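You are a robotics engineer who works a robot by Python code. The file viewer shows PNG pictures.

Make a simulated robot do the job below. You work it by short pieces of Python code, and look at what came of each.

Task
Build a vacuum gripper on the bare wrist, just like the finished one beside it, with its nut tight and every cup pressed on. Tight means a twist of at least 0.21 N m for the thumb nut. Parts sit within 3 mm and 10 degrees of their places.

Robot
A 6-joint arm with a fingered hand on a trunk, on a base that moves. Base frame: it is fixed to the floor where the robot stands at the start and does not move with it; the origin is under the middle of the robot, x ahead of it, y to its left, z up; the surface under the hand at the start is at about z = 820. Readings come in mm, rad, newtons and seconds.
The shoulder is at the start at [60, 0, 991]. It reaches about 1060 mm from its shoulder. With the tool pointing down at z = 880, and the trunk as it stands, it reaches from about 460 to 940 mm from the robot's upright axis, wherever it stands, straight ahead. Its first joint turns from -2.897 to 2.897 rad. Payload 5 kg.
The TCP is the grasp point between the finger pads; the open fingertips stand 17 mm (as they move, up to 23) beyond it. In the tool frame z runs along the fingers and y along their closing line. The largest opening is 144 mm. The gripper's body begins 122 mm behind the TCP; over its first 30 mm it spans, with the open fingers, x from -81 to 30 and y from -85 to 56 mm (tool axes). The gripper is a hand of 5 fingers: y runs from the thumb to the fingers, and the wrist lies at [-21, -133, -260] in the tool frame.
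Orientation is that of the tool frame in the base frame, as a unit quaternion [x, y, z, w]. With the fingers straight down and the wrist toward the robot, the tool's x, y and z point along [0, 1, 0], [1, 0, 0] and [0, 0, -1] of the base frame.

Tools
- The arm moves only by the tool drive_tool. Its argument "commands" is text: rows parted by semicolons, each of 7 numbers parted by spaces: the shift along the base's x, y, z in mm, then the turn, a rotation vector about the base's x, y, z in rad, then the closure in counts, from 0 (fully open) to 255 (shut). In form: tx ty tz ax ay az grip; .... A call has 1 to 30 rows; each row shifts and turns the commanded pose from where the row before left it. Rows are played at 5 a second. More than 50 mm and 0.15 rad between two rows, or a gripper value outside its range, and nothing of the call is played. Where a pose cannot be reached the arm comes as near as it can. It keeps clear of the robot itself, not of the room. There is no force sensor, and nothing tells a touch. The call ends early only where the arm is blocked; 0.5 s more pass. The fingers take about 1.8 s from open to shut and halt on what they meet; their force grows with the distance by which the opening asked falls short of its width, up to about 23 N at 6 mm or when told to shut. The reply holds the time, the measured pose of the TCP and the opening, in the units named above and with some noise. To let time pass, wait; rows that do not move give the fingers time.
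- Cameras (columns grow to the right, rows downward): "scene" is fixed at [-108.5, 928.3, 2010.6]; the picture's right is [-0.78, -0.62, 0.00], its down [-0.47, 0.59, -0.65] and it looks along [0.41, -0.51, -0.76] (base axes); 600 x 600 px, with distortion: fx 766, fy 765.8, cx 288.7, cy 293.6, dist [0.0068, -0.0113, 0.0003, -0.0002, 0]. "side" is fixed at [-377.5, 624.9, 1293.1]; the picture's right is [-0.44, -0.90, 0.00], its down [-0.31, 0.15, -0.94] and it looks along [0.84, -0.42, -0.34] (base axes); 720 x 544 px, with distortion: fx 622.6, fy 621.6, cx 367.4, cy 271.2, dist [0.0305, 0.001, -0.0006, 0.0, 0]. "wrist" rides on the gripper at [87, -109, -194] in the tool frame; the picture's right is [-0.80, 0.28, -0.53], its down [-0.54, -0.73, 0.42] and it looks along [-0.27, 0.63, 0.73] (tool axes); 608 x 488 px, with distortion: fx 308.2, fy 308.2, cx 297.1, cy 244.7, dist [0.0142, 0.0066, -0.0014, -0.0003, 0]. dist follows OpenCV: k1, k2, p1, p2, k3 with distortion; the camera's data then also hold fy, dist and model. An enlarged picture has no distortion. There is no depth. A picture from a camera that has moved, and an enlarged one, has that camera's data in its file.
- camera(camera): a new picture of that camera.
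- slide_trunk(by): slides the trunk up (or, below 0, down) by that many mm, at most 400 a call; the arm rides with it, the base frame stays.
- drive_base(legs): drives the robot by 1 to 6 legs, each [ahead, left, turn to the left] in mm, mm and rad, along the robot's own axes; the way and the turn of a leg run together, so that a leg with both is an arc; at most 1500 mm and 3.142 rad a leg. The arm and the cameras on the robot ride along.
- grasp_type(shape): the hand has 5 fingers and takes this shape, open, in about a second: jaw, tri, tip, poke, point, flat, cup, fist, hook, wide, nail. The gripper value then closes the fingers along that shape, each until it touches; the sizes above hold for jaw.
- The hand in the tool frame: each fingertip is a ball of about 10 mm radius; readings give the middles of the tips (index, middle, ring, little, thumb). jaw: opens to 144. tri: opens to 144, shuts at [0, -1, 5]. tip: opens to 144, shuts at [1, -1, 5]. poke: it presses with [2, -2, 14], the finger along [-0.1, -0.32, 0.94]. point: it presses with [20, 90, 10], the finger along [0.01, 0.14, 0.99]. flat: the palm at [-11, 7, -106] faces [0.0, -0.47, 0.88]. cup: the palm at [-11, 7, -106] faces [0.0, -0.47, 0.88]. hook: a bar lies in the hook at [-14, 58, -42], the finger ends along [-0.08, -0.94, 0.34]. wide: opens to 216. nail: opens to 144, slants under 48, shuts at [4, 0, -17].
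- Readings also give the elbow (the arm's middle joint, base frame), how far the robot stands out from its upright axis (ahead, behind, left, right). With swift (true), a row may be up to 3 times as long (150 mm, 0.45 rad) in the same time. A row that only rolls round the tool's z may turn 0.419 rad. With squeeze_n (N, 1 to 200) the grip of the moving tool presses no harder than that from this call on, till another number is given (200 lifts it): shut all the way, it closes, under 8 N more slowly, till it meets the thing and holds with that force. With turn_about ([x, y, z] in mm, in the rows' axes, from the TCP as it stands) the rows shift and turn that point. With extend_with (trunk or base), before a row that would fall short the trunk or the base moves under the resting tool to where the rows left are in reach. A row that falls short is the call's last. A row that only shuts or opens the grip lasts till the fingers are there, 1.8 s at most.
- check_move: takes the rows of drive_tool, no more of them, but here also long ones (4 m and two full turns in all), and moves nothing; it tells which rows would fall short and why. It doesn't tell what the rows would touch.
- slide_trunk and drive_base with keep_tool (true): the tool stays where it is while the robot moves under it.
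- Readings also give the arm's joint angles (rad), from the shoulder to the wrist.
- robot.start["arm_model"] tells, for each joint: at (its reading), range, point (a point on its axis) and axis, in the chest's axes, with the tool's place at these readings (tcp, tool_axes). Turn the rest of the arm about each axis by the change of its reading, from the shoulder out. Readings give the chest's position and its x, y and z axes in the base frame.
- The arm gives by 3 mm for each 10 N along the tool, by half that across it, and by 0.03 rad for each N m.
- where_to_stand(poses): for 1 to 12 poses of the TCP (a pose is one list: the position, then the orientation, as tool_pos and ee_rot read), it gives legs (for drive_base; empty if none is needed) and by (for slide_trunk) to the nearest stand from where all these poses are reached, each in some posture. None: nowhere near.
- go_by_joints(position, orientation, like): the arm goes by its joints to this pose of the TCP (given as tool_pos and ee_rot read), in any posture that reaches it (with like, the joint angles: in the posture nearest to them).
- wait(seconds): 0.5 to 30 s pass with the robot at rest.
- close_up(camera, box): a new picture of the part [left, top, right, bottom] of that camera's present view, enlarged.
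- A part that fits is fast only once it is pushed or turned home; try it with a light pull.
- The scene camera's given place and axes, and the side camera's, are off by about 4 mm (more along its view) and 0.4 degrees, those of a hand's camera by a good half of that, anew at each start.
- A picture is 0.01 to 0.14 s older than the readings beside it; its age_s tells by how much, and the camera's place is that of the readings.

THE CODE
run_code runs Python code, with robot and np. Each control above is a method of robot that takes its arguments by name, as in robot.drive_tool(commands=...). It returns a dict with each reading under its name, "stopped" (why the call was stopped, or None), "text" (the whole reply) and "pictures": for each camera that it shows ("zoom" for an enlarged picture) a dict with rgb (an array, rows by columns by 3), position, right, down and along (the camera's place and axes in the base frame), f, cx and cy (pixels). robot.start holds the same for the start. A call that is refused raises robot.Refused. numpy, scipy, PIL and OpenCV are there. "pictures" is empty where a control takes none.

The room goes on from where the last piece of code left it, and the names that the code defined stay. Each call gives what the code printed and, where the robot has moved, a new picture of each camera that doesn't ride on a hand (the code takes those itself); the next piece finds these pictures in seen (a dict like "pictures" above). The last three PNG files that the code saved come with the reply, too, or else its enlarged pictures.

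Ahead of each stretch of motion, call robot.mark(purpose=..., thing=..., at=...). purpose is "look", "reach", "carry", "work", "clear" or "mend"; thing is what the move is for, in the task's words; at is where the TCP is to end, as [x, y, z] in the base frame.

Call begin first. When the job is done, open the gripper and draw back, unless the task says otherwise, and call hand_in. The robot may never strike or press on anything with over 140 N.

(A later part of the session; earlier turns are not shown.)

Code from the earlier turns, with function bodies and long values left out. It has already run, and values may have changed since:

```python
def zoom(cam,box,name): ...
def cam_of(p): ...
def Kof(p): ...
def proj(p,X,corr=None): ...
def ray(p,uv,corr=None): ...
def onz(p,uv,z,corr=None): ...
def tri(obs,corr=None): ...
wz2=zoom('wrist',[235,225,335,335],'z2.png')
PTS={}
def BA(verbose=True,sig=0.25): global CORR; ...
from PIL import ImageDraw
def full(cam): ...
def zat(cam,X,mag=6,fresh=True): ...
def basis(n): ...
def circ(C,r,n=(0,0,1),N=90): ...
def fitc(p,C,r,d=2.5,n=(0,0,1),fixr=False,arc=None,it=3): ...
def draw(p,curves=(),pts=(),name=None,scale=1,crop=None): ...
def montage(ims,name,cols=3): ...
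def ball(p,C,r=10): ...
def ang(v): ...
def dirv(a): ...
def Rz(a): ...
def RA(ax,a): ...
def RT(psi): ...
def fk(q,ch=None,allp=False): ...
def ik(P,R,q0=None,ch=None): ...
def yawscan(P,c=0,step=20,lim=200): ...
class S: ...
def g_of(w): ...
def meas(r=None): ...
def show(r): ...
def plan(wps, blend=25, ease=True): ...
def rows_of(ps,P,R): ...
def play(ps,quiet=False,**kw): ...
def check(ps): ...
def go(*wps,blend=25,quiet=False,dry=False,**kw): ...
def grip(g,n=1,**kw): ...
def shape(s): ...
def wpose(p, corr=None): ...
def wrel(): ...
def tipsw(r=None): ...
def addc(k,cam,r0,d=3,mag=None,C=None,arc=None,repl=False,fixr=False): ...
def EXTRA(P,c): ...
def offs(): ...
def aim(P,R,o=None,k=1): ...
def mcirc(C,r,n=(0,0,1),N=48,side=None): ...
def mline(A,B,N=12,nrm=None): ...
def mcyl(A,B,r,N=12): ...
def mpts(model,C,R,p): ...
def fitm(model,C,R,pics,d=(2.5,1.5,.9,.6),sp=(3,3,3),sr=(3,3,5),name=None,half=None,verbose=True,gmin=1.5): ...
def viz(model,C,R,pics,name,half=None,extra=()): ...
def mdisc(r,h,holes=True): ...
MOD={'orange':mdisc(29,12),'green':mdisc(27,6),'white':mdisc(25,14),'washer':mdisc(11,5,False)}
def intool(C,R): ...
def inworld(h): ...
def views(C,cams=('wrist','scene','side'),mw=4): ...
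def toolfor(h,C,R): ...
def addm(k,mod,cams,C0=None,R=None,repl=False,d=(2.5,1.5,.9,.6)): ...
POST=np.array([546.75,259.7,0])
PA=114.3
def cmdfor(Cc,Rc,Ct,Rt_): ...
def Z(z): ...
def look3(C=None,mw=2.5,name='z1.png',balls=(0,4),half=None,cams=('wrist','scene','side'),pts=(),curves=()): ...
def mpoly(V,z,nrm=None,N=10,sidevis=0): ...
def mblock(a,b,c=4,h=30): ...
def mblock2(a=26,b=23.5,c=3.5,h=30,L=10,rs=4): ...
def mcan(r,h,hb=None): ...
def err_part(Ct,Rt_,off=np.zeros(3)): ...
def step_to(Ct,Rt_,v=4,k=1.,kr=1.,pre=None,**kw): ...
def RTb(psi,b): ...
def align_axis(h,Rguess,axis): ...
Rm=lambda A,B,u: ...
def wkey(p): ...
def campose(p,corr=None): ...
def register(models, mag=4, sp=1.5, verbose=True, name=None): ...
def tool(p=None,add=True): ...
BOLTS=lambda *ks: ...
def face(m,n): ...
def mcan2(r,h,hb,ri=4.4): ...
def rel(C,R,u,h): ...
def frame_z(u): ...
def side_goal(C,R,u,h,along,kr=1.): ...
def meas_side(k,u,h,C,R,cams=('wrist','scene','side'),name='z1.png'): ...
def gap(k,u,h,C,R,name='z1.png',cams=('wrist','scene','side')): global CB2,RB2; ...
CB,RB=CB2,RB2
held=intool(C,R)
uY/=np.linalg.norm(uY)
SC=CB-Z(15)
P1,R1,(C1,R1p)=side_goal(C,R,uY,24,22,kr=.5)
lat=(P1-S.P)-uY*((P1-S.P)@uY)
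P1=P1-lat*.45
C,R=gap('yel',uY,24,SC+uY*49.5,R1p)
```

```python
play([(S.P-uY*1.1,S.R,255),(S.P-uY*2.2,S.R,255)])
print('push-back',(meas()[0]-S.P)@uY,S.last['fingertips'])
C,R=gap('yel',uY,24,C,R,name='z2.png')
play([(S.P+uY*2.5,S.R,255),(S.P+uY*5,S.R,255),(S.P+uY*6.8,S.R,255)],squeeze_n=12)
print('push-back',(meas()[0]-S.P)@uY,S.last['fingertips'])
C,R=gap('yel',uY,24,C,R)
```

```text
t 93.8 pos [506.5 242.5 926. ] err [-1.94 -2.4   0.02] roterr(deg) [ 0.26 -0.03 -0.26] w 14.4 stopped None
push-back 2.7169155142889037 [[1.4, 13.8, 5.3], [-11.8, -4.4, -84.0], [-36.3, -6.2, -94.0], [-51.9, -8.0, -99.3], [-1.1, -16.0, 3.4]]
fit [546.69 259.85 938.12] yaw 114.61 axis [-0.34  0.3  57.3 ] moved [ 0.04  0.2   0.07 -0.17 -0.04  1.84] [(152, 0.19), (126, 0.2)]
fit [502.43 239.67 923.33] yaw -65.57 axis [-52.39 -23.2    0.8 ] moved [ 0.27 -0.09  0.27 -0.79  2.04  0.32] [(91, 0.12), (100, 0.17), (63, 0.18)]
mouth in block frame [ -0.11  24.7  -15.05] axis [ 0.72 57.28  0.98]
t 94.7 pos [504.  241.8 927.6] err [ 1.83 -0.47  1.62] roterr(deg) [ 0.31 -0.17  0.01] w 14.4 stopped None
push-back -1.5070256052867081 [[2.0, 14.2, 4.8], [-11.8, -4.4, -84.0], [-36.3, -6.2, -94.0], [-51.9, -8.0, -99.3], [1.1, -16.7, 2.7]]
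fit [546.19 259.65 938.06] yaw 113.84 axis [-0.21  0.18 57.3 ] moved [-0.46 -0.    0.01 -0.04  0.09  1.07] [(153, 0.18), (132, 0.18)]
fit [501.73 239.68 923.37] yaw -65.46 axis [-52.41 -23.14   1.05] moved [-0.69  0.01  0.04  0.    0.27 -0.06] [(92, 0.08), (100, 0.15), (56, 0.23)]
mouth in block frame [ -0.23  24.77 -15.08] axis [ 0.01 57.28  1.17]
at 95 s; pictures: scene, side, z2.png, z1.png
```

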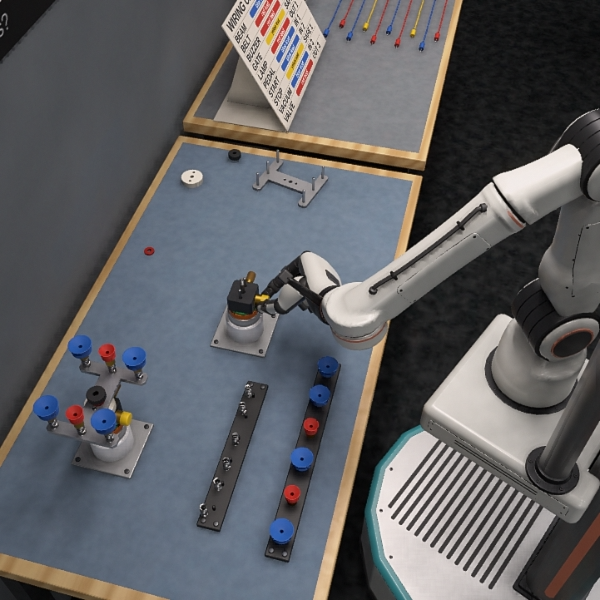

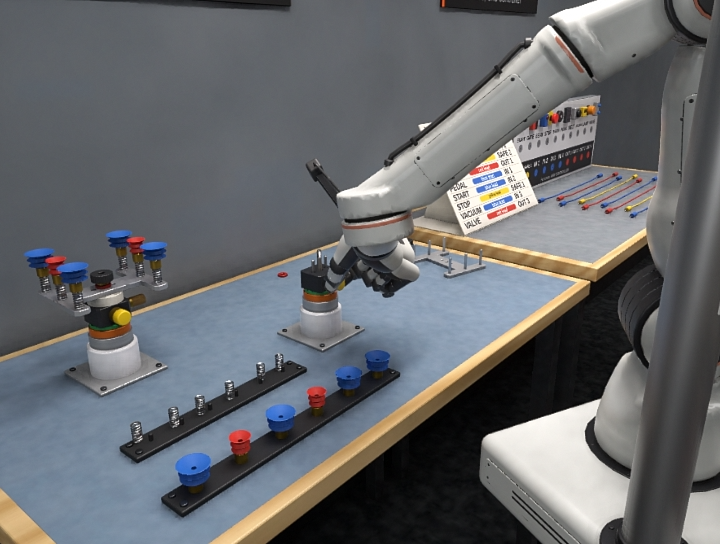

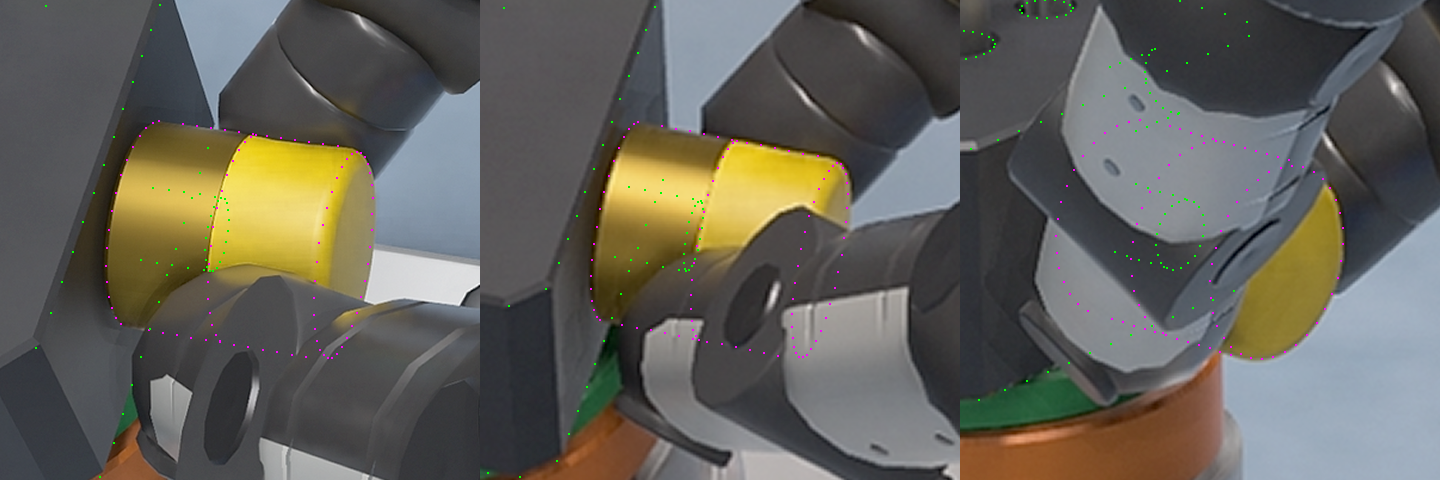

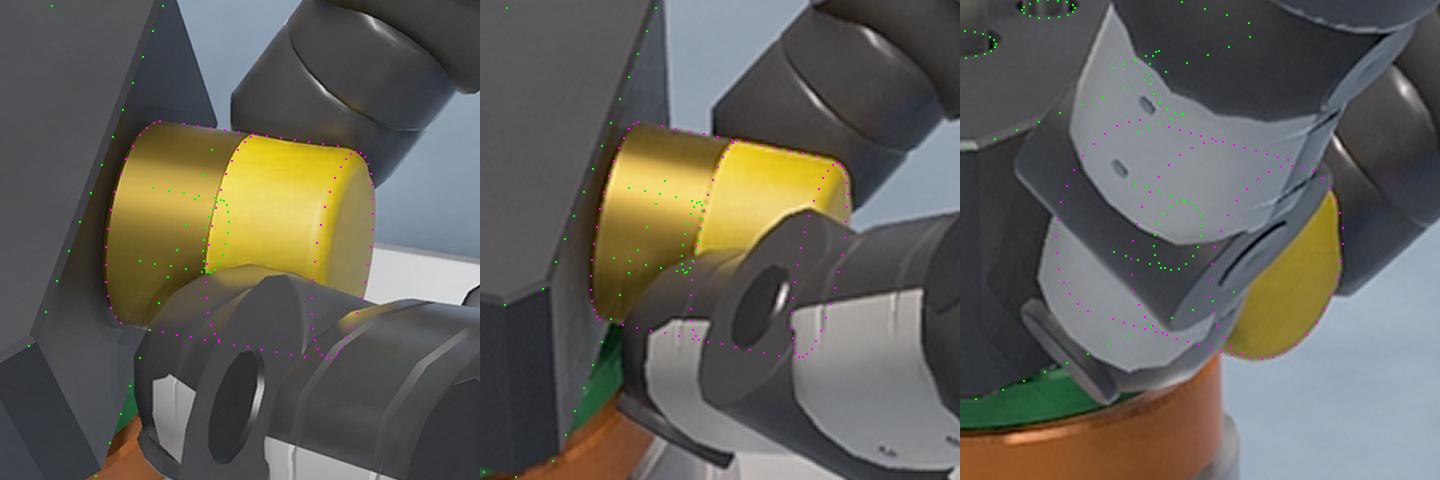

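```python
robot.mark(purpose='clear',thing='yellow cap',at=[495,195,1020])
play([(S.P-uY*.5,S.R,g_of(42))]*2)
Rp=RT(0);W=PTS['white'].copy()
go((S.P+uY*25+Z(30),None,None,18),([500,185,1015],Rm(S.R,Rp,.4),None,30),blend=25)
robot.mark(purpose='reach',thing='white disc',at=[935,3,837])
shape('tri')
ps=go(([800,60,940],Rm(S.R,Rp,.92),g_of(70),48),(np.r_[W[:2],866],Rp,None,35),blend=60,dry=True)
play(ps);print(S.last['fingertips'],S.last['joint angles'])
```

```text
t 96.3 pos [502.8 240.6 925.6] err [ 0.17 -1.86 -0.38] roterr(deg) [ 0.09 -0.17 -0.09] w 44.6 stopped None
t 98.5 pos [ 499.8  185.3 1015.7] err [-0.2  0.3  0.7] roterr(deg) [-0.1   0.08 -0.31] w 44.8 stopped None
t 99.4 pos [ 499.9  185.3 1015.7] err [-0.1  0.3  0.7] roterr(deg) [ 0.03 -0.01 -0.14] w 139.9 stopped None
[[10.8, 80.8, 5.4], [-13.3, 79.9, 5.8], [-35.9, -10.6, -79.3], [-51.9, -10.6, -87.8], [-0.4, -81.5, 3.3]]
{'n': 13, 'err': 0.0, 'jump': np.float64(0.3), 'margin': np.float64(0.27), 'q': array([ 0.03,  1.07,  0.  ,  0.59, -0.24,  0.97, -0.29])}
t 102.5 pos [935.    0.4 864.7] err [ 0.27 -2.85 -1.3 ] roterr(deg) [ 0.24  0.41 -0.16] w 69.9 stopped None
[[11.8, 45.1, 6.4], [-11.7, 44.8, 6.5], [-35.9, -10.6, -78.2], [-51.9, -10.6, -87.8], [-0.4, -47.8, 3.8]] [0.028, 1.07, 0.0, 0.595, -0.236, 0.976, -0.291]
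at 103 s; pictures: scene, side
```

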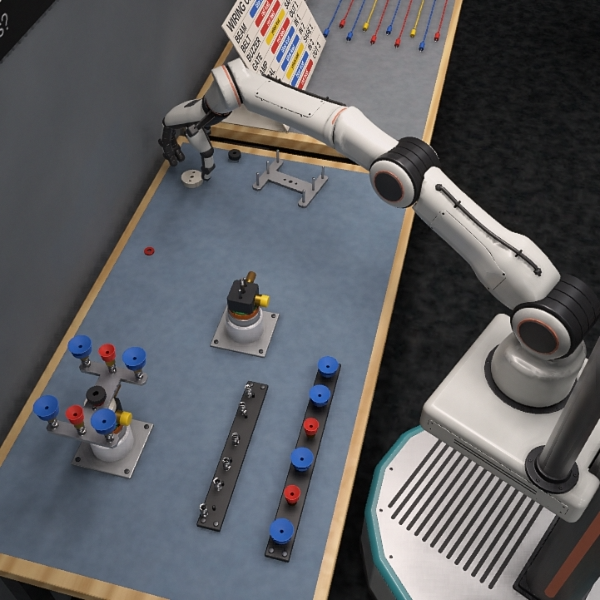

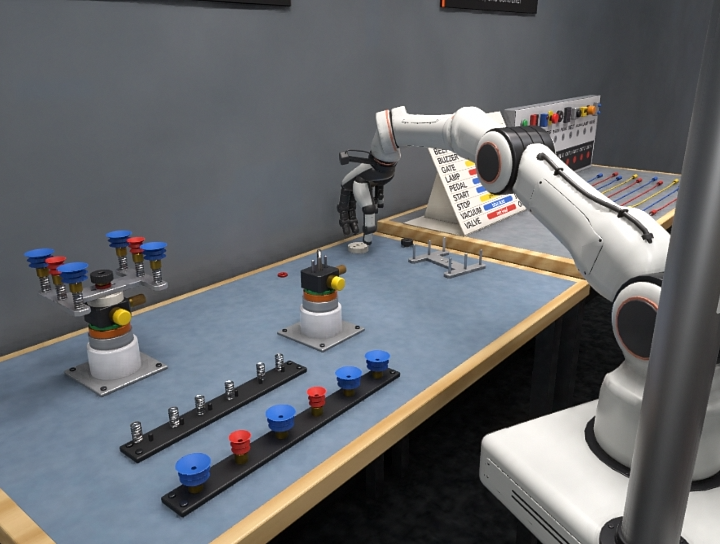

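```python
o=offs()[0];print(o,meas()[0]-S.P)
Cw,Rw=fitm(MOD['white'],W,Rz(-63.66),[zat('wrist',W,4)],sr=(.01,.01,2),sp=(2,2,1));print('true offset',o-(Cw-W))
look3(W+Z(10),pts=[W],balls=(0,1,4))
CB,RB=fitm(MOD['block'],CB,RB,views(POST+Z(930),('scene','side')),sr=(1,1,3),d=(2,1.2,.8,.6))
uY=RB[:,1];uS=-RB[:,0];SC=CB-Z(15);ims=[]
for k,u,d0,h in(('sil',uS,60.5,34),('yel',uY,48.5,24)):
    pm=views(SC+u*(d0-10),('scene','side'))
    Cm,Rm_=fitm(MOD[k],SC+u*d0,frame_z(u),pm,sr=(1,1,1),sp=(2,2,2));print(k,(Cm-CB)@RB)
    ims+=viz(MOD[k],Cm,Rm_,pm,None,32)
montage(ims,'z2.png',4)
```

```text
[-0.77 -2.57 -1.59] [ 0.27 -2.85 -1.3 ]
fit [934.29   1.61 833.74] yaw -63.27 axis [ 0.   0.  57.3] moved [-0.43 -1.64 -1.54 -0.    0.    0.39] [(158, 0.07)]
true offset [-0.34 -0.93 -0.05]
fit [546.06 259.62 938.08] yaw 113.79 axis [-0.45  0.15 57.3 ] moved [-0.59 -0.03  0.03 -0.01 -0.15  1.01] [(153, 0.18), (158, 0.17)]
fit [571.03 204.45 923.11] yaw 103.31 axis [ 23.16 -52.41   0.76] moved [ 0.57  0.18 -0.31 -0.4  -0.18  0.05] [(75, 0.13), (76, 0.13)]
sil [-60.47  -0.5  -15.31]
fit [501.33 240.09 923.37] yaw -144.01 axis [-52.83 -22.17   0.66] moved [-0.35  0.03  0.59 -0.4   0.93 -1.02] [(105, 0.14), (111, 0.09)]
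yel [  0.25  48.89 -14.41]
at 103 s; pictures: z1.png, z2.png
```

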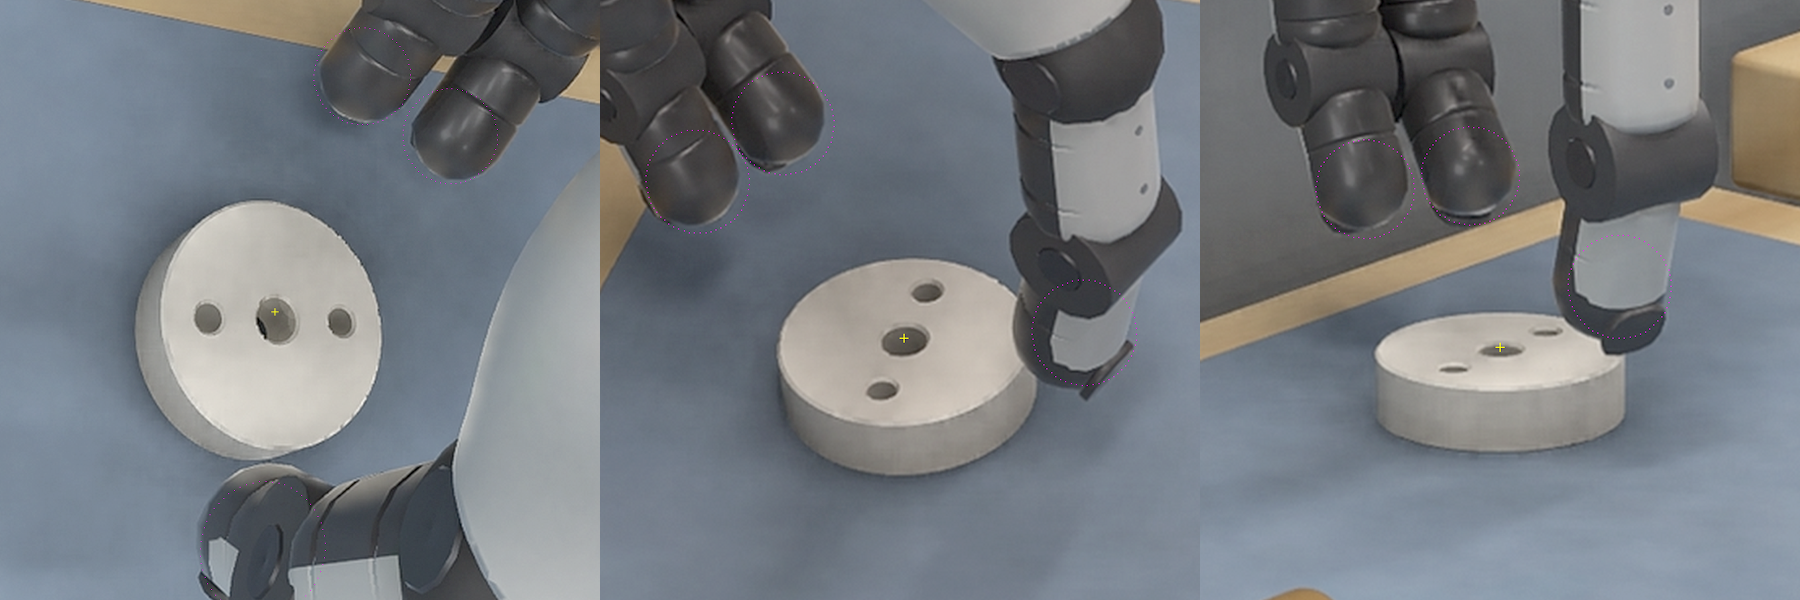

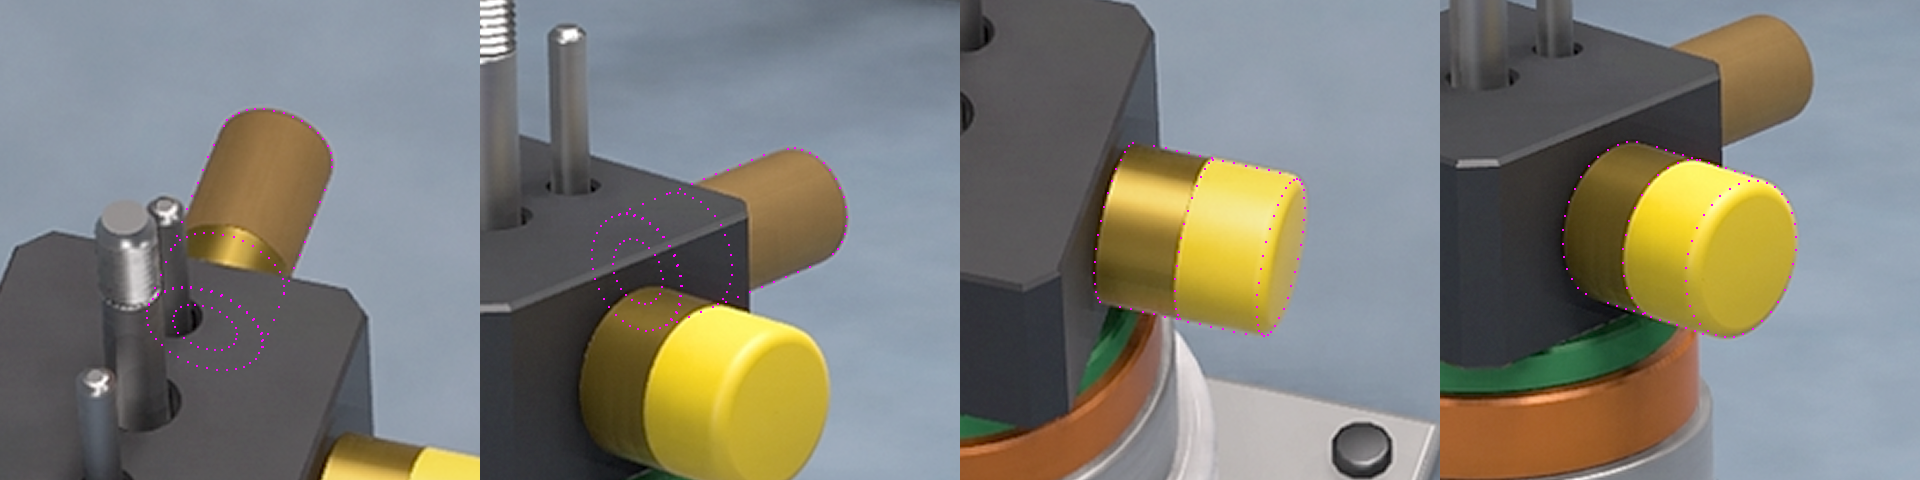

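```python
P=np.r_[W[:2],836.8]+[.3,1.2,0]
go((P+Z(12),None,g_of(64),12),(P,None,None,7),blend=5)
grip(255,3,squeeze_n=9);print(S.last['fingertips'])
C,R=fitm(MOD['white'],W,Rz(-63.66),views(W,('scene','side')),sr=(1,1,4),sp=(3,3,.5))
hw=fitm(MOD['white'],C,R,[zat('wrist',W,4)],sr=(1,1,4),sp=(2,2,1));held=intool(*hw);print(held[0])
look3(W,balls=(0,1,4),half=45)
```

```text
t 104.1 pos [936.7   3.3 837.4] err [ 1.67 -1.15  0.6 ] roterr(deg) [-0.08  0.08 -0.16] w 63.9 stopped None
t 105.4 pos [937.    3.7 837.7] err [ 1.97 -0.75  0.9 ] roterr(deg) [ 0.08  0.08 -0.16] w 44.2 stopped None
[[12.6, 30.3, 5.6], [-11.7, 30.9, 6.3], [-36.7, -9.9, -79.2], [-51.8, -10.4, -87.3], [-0.4, -37.2, 4.1]]
fit [935.89   3.25 835.34] yaw -63.07 axis [-0.07  0.19 57.3 ] moved [ 1.16 -0.01  0.06 -0.19 -0.07  0.59] [(153, 0.14), (137, 0.2)]
fit [936.12   2.89 833.91] yaw -62.68 axis [ 0.39  0.09 57.3 ] moved [ 0.23 -0.35 -1.43  0.1   0.46  0.39] [(152, 0.08)]
[-0.56 -0.7   4.11]
at 105 s; pictures: scene, side, z1.png
```

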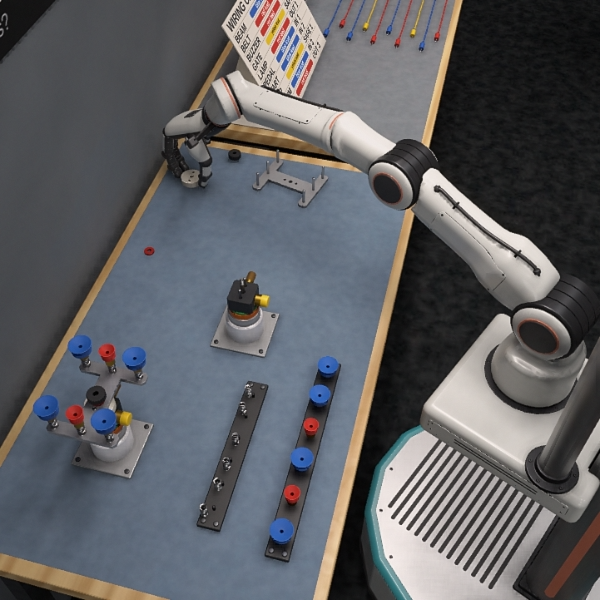

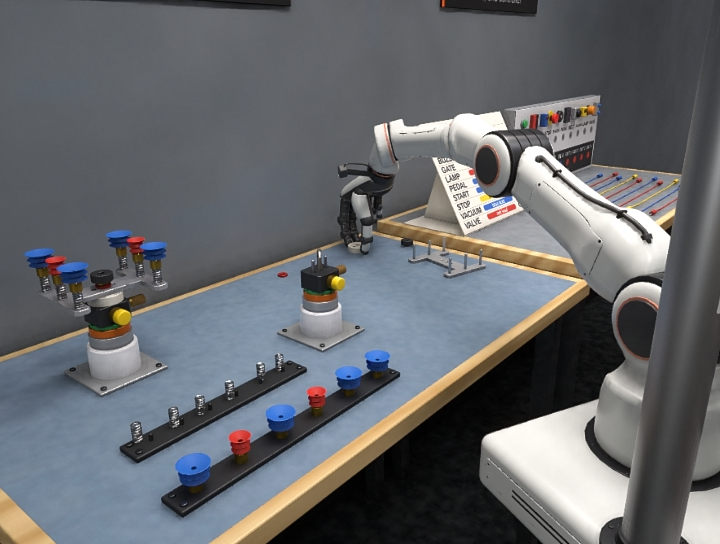

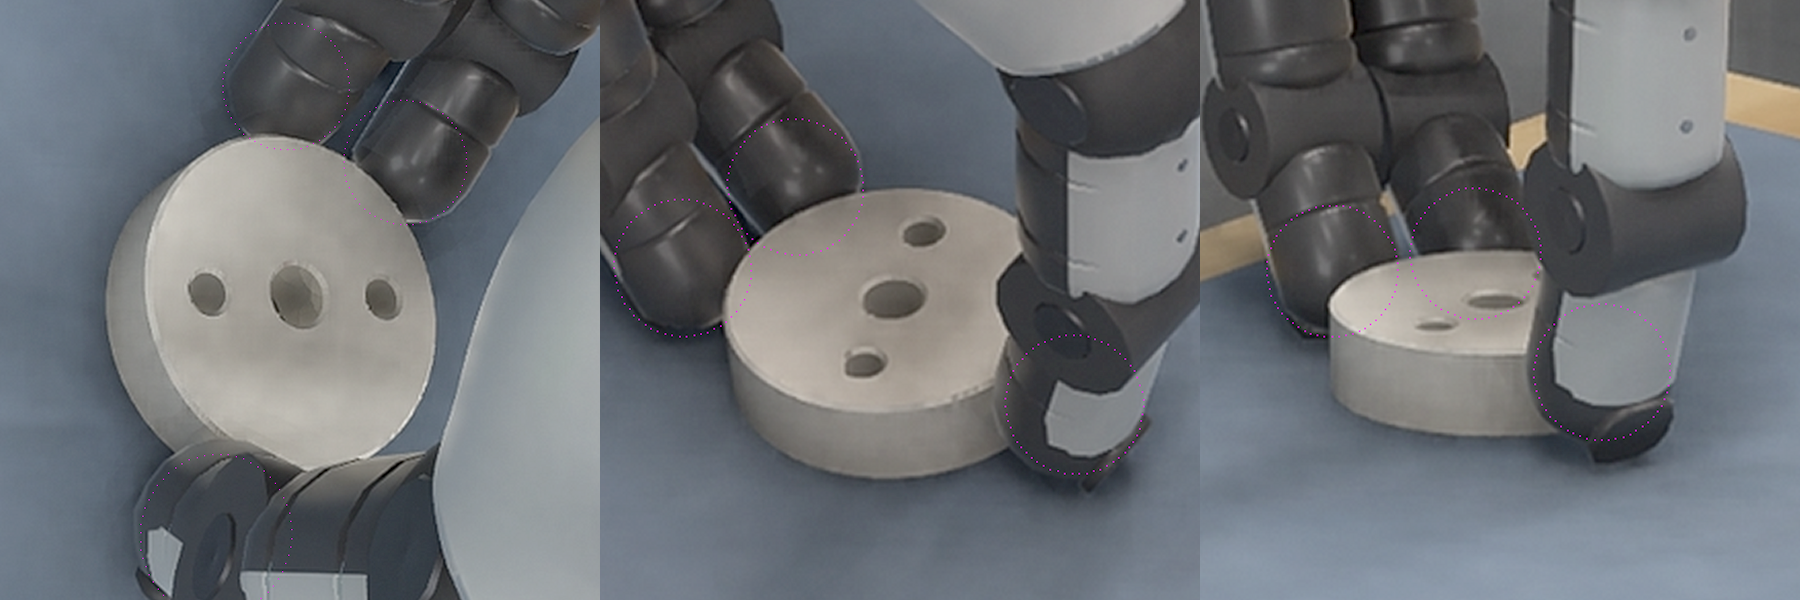

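```python
robot.mark(purpose='carry',thing='white disc',at=[547,260,956])
P,Rt=toolfor(held,POST+Z(973+14+9),Rz(PA-180));print(P,ang(Rt[:,1]),Rt[:,2])
go((S.P+[-1,0,14],None,None,7),(S.P+[-45,25,95],None,None,32),(P+[55,-35,20],Rt,None,45),(P,Rt,None,22),blend=40)
print(S.last['fingertips'])
```

```text
[ 547.47  260.21 1000.12] -3.2639347882818894 [ 0.  0. -1.]
t 109.2 pos [ 548.3  259.8 1001.3] err [ 0.83 -0.41  1.18] roterr(deg) [-0.13  0.03 -0.06] w 41.6 stopped None
[[12.6, 30.3, 5.6], [-12.0, 28.6, 5.1], [-36.3, -5.7, -92.9], [-51.9, -8.1, -99.8], [0.5, -34.2, 4.0]]
at 109 s; pictures: scene, side
```

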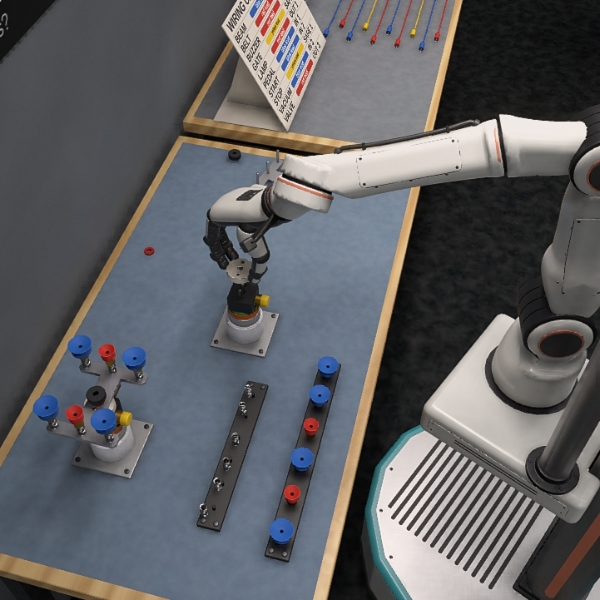

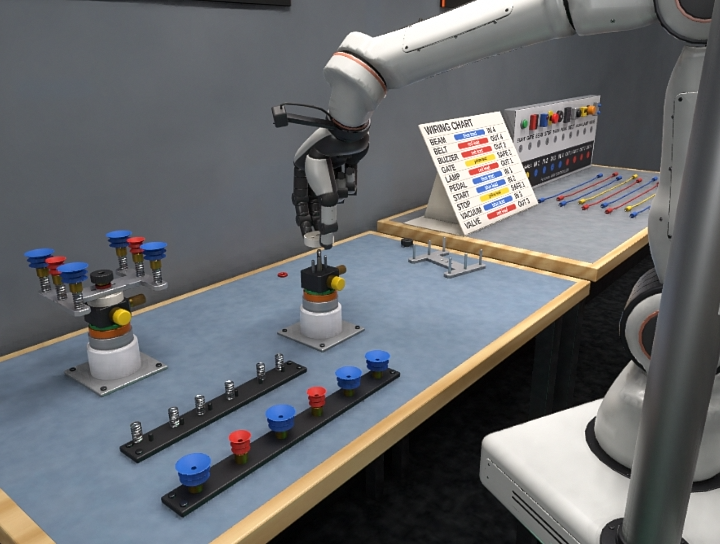

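```python
def refs(): return [(MOD['block'],CB,RB,.3)]+BOLTS('b1','b2','b3','mb3')
register(BOLTS('b1','b2','b3','mb3'))
C,R=inworld(held);print(C,offs());pics=views(C-Z(5))
for p in pics: fitm(MOD['white'],C,R,[p],sp=(3,3,.5),sr=(2,2,5))
C,R=fitm(MOD['white'],C,R,pics,name='z1.png',half=45)
```

```text
ref shift [-1.88  0.31 -0.67]
  ref shift [-2.06  0.18 -0.27]
  ref shift [-0.06 -1.95  0.79]
wrist shift [ 1.74  0.03 -1.93]
[548.22 258.29 995.07] (array([ 1.47, -1.41, -0.93]), array([ 0., -0.,  0.]))
fit [549.66 258.1  994.92] yaw -65.70 axis [-0.17  0.55 57.3 ] moved [ 1.43 -0.19 -0.15 -0.57 -0.15 -0.04] [(150, 0.07)]
fit [551.5  256.13 995.14] yaw -66.02 axis [-0.24  0.48 57.3 ] moved [ 3.28 -2.16  0.07 -0.5  -0.23 -0.35] [(150, 0.11)]
fit [549.63 257.55 995.28] yaw -64.60 axis [-4.17  0.52 57.15] moved [ 1.41 -0.74  0.21 -0.58 -4.15  1.13] [(101, 0.24)]
fit [549.28 258.31 995.64] yaw -65.74 axis [-1.12  0.2  57.29] moved [ 1.06  0.02  0.57 -0.23 -1.11 -0.08] [(146, 0.12), (98, 0.25), (100, 0.31)]
at 109 s; pictures: z1.png
```

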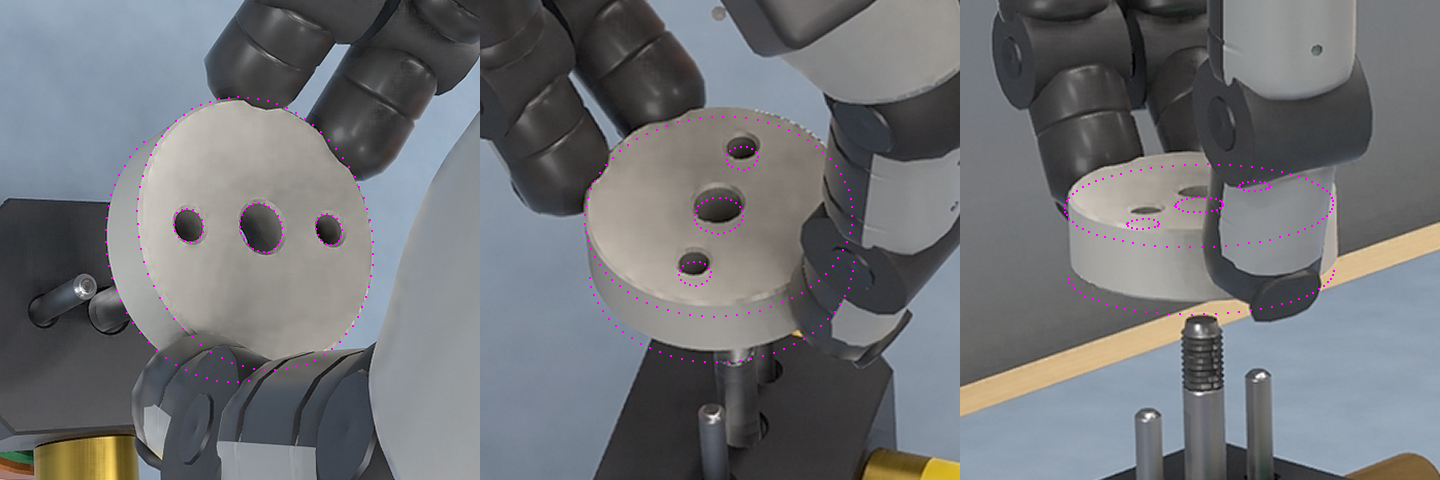

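```python
register([(MOD['block'],CB,RB,.3)]+BOLTS('b1','b2'),name='z2.png')
pics=views(C-Z(5))
C,R=fitm(MOD['white'],[548,259.5,998.5],Rz(-65.7),pics[1:],sr=(1,1,3))
C,R=fitm(MOD['white'],C,R,pics,name='z1.png',half=45,d=(1.5,1,.6))
```

```text
ref shift [-1.7  -0.07 -0.65]
  ref shift [-1.88  0.31 -0.67]
  ref shift [-2.07  0.18 -0.27]
wrist shift [ 1.96 -0.2   0.06]
fit [549.69 257.9  998.01] yaw -65.85 axis [-0.35  0.4  57.3 ] moved [ 1.69 -1.6  -0.49 -0.4  -0.35 -0.15] [(150, 0.12), (126, 0.24)]
fit [549.36 258.2  998.18] yaw -65.80 axis [-0.04  0.2  57.3 ] moved [-0.33  0.3   0.17  0.2   0.31  0.06] [(149, 0.19), (150, 0.18), (123, 0.31)]
at 109 s; pictures: z2.png, z1.png
```

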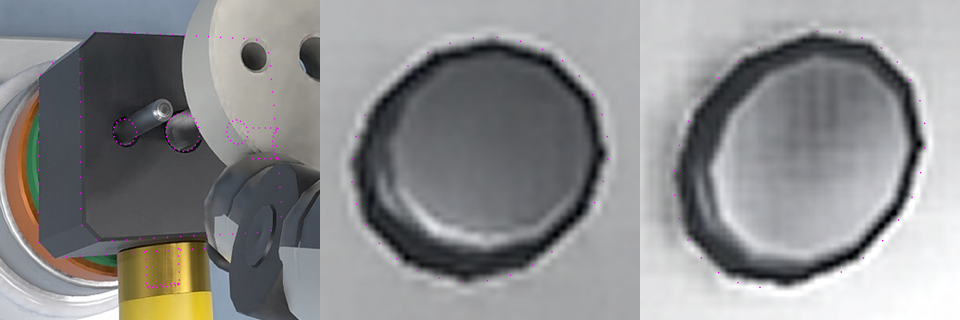

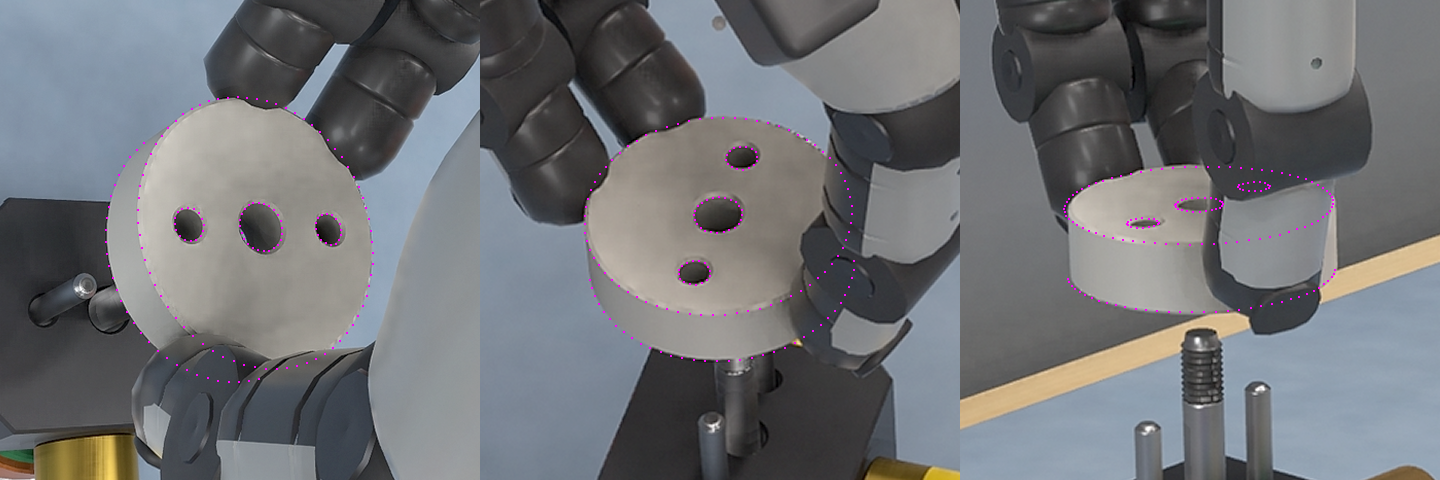

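```python
def remeas(k,C,R,refs,cams=('wrist','scene','side'),half=45,dz=5,mw=4,sr=(2,2,3),name='z1.png'):
    if 'wrist' in cams: register(refs,verbose=False)
    pics=views(C-Z(dz),cams,mw)
    C,R=fitm(MOD[k],C,R,pics,sr=sr,d=(3,2,1.5,1,.6),name=name,half=half);return C,R
def lower(k,C,R,Ct,Rt_,refs,v=3,**kw):
    P1,R1=cmdfor(C,R,Ct,Rt_)
    go((P1+Z(min(3,(S.P[2]-P1[2])*.4)),R1,None,v),(P1,None,None,v),blend=1.5)
    C,R=remeas(k,np.array(Ct,float),Rt_,refs,**kw);print('off',C-Ct);return C,R
RF=[(MOD['block'],CB,RB,.3)]+BOLTS('b1','b2')
C,R=lower('white',C,R,POST+Z(989.5),Rz(PA-180),RF)
```

```text
t 110.5 pos [545.8 262.1 991.2] err [ 0.95  0.4  -0.25] roterr(deg) [-0.08  0.39 -0.15] w 41.6 stopped None
fit [545.87 260.49 988.13] yaw -65.80 axis [-0.08  0.61 57.3 ] moved [-0.88  0.79 -1.37 -0.61 -0.08 -0.1 ] [(134, 0.27), (150, 0.16), (128, 0.22)]
off [-0.88  0.79 -1.37]
at 111 s; pictures: scene, side, z1.png
```

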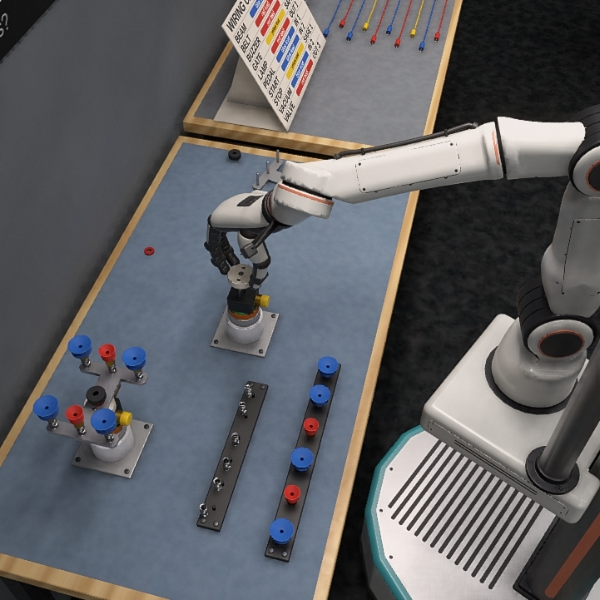

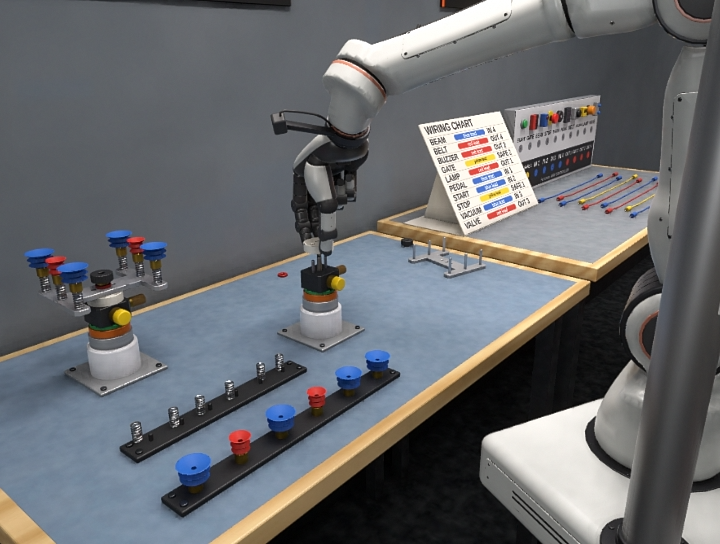

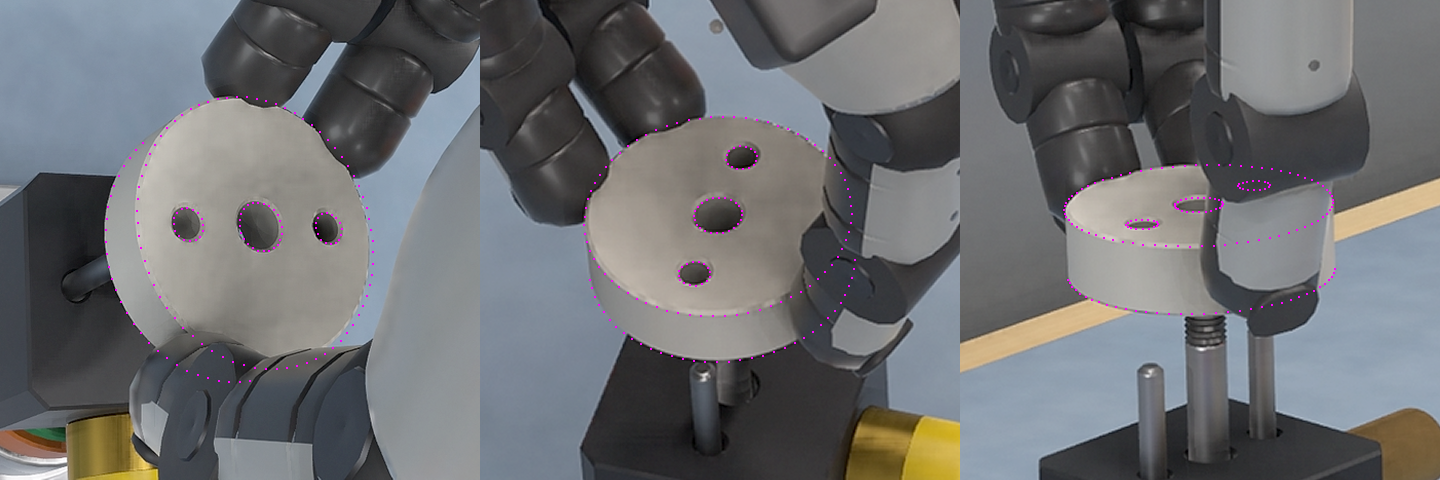

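```python
P1=S.P+.75*(POST-C)*[1,1,0];z0=C[2]
go((P1-Z(1),None,None,2),(P1-Z(z0-965),None,None,4.5),blend=1)
e=meas()[0]-S.P
if e[2]<2.2:
    go((P1-Z(z0-953.5),None,None,6))
C,R=remeas('white',POST+Z(z0-(P1[2]-S.P[2])),Rz(PA-180),RF,cams=('scene','side'))
```

```text
t 112.4 pos [546.6 261.1 968.4] err [ 1.09 -0.01  0.09] roterr(deg) [-0.08  0.39 -0.15] w 41.5 stopped None
t 113.2 pos [546.8 260.1 957.1] err [ 1.29 -1.01  0.29] roterr(deg) [-0.08  0.39 -0.15] w 41.4 stopped None
fit [547.04 259.44 954.15] yaw -65.39 axis [ 0.02  0.32 57.3 ] moved [ 0.29 -0.26  0.65 -0.32  0.02  0.31] [(149, 0.14), (126, 0.18)]
at 113 s; pictures: scene, side, z1.png
```

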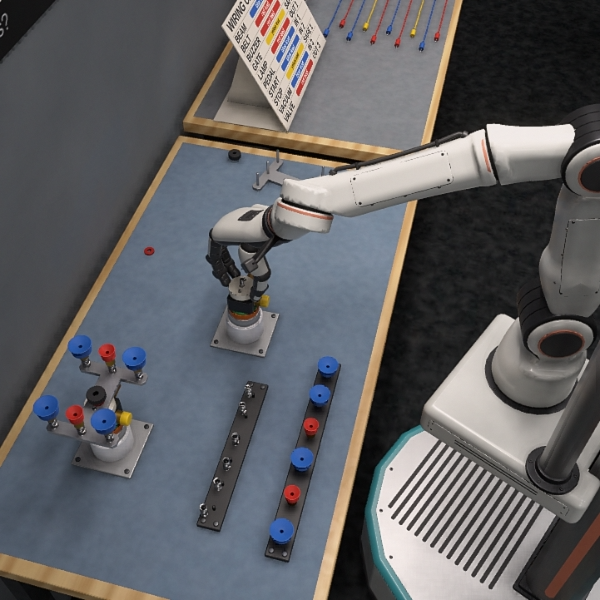

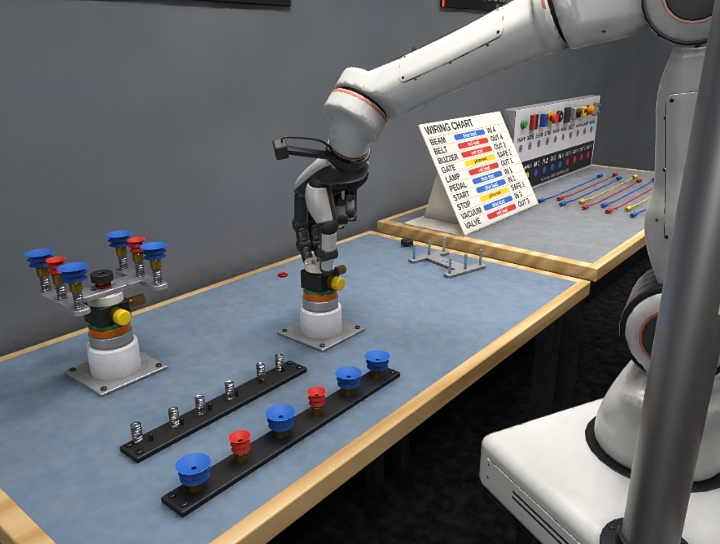

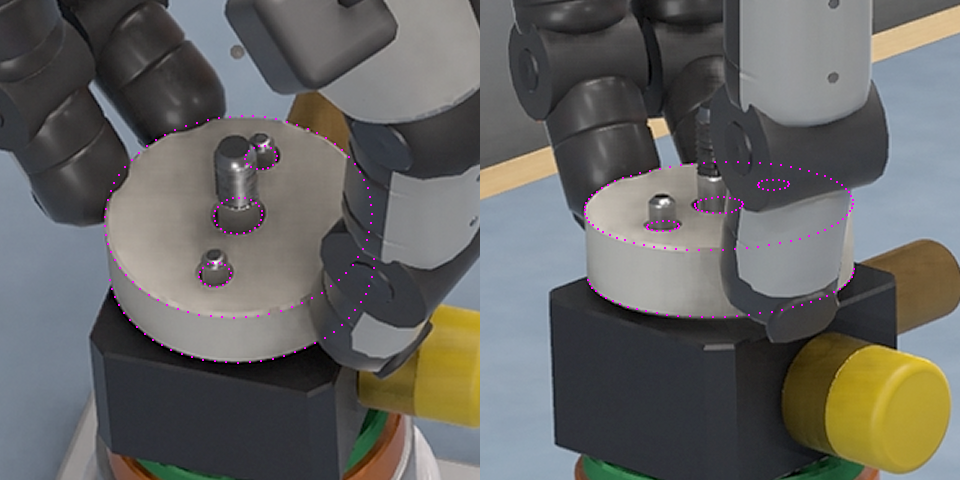

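```python
play([(S.P-Z(1.5),S.R,255)]+[(S.P-Z(1.5),S.R,g_of(68))]*2)
robot.mark(purpose='clear',thing='white disc',at=[575,205,1015])
go((S.P+Z(42),None,None,20),([575,205,1015],RT(-15),None,30),blend=22)
def mH(bw=15,cw=10,cl=58,c=4,pins=True):
    q=[(60-cw,bw),(60-cw,cl-c),(60-cw+c,cl),(60+cw-c,cl),(60+cw,cl-c)]
    V=[(x,-y) for x,y in q]+q[::-1]
    V=V+[(-x,-y) for x,y in V]
    m=mpoly(V,-.5)+mpoly(V,-7.7,sidevis=1)+[mcirc([0,0,-.6],4.5,N=24)]+[mcirc([s*15,0,-.6],2.95,N=16) for s in(1,-1)]
    if pins:
        for sx in(1,-1):
            for y in(-46.8,0,46.8): m+=[mcyl([sx*60,y,2],[sx*60,y,33],2.5,5),mcirc([sx*60,y,34.3],2.2,N=10,side=-1)]
    return m
ph=[zat('scene',PTS['H'],6),zat('side',PTS['H'],6),wz2]
CHp,RHp=fitm(mH(),[749.4,-132.1,829],Rz(9.8),ph[:2],sr=(.01,.01,2),d=(1.5,1,.6))
ims=[draw(p,[],mpts(mH(),CHp,RHp,p)[0]@RHp.T+CHp*1 if False else [],scale=2) for p in ph[:2]]
for p,im in zip(ph,ims):
    D=ImageDraw.Draw(im)
    for q in (proj(p,mpts(mH(),CHp,RHp,p)[0]@RHp.T+CHp)+.5)*2-.5: D.rectangle([q[0]-1,q[1]-1,q[0],q[1]],fill=(255,0,255))
ims[0].crop((100,250,1100,950)).save('z1.png');ims[1].crop((300,250,1150,750)).save('z2.png')
```

```text
t 115.1 pos [546.6 261.8 955.9] err [1.09 0.69 0.59] roterr(deg) [-0.08  0.39 -0.15] w 66.7 stopped None
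t 116.9 pos [ 576.9  203.3 1015.3] err [ 1.9 -1.7  0.3] roterr(deg) [-0.07  0.09 -0.02] w 66.7 stopped None
fit [ 749.19 -132.33  828.32] yaw 9.83 axis [-0.   0.  57.3] moved [-0.21 -0.23 -0.68 -0.   -0.    0.03] [(232, 0.21), (332, 0.19)]
at 117 s; pictures: scene, side, z1.png, z2.png
```

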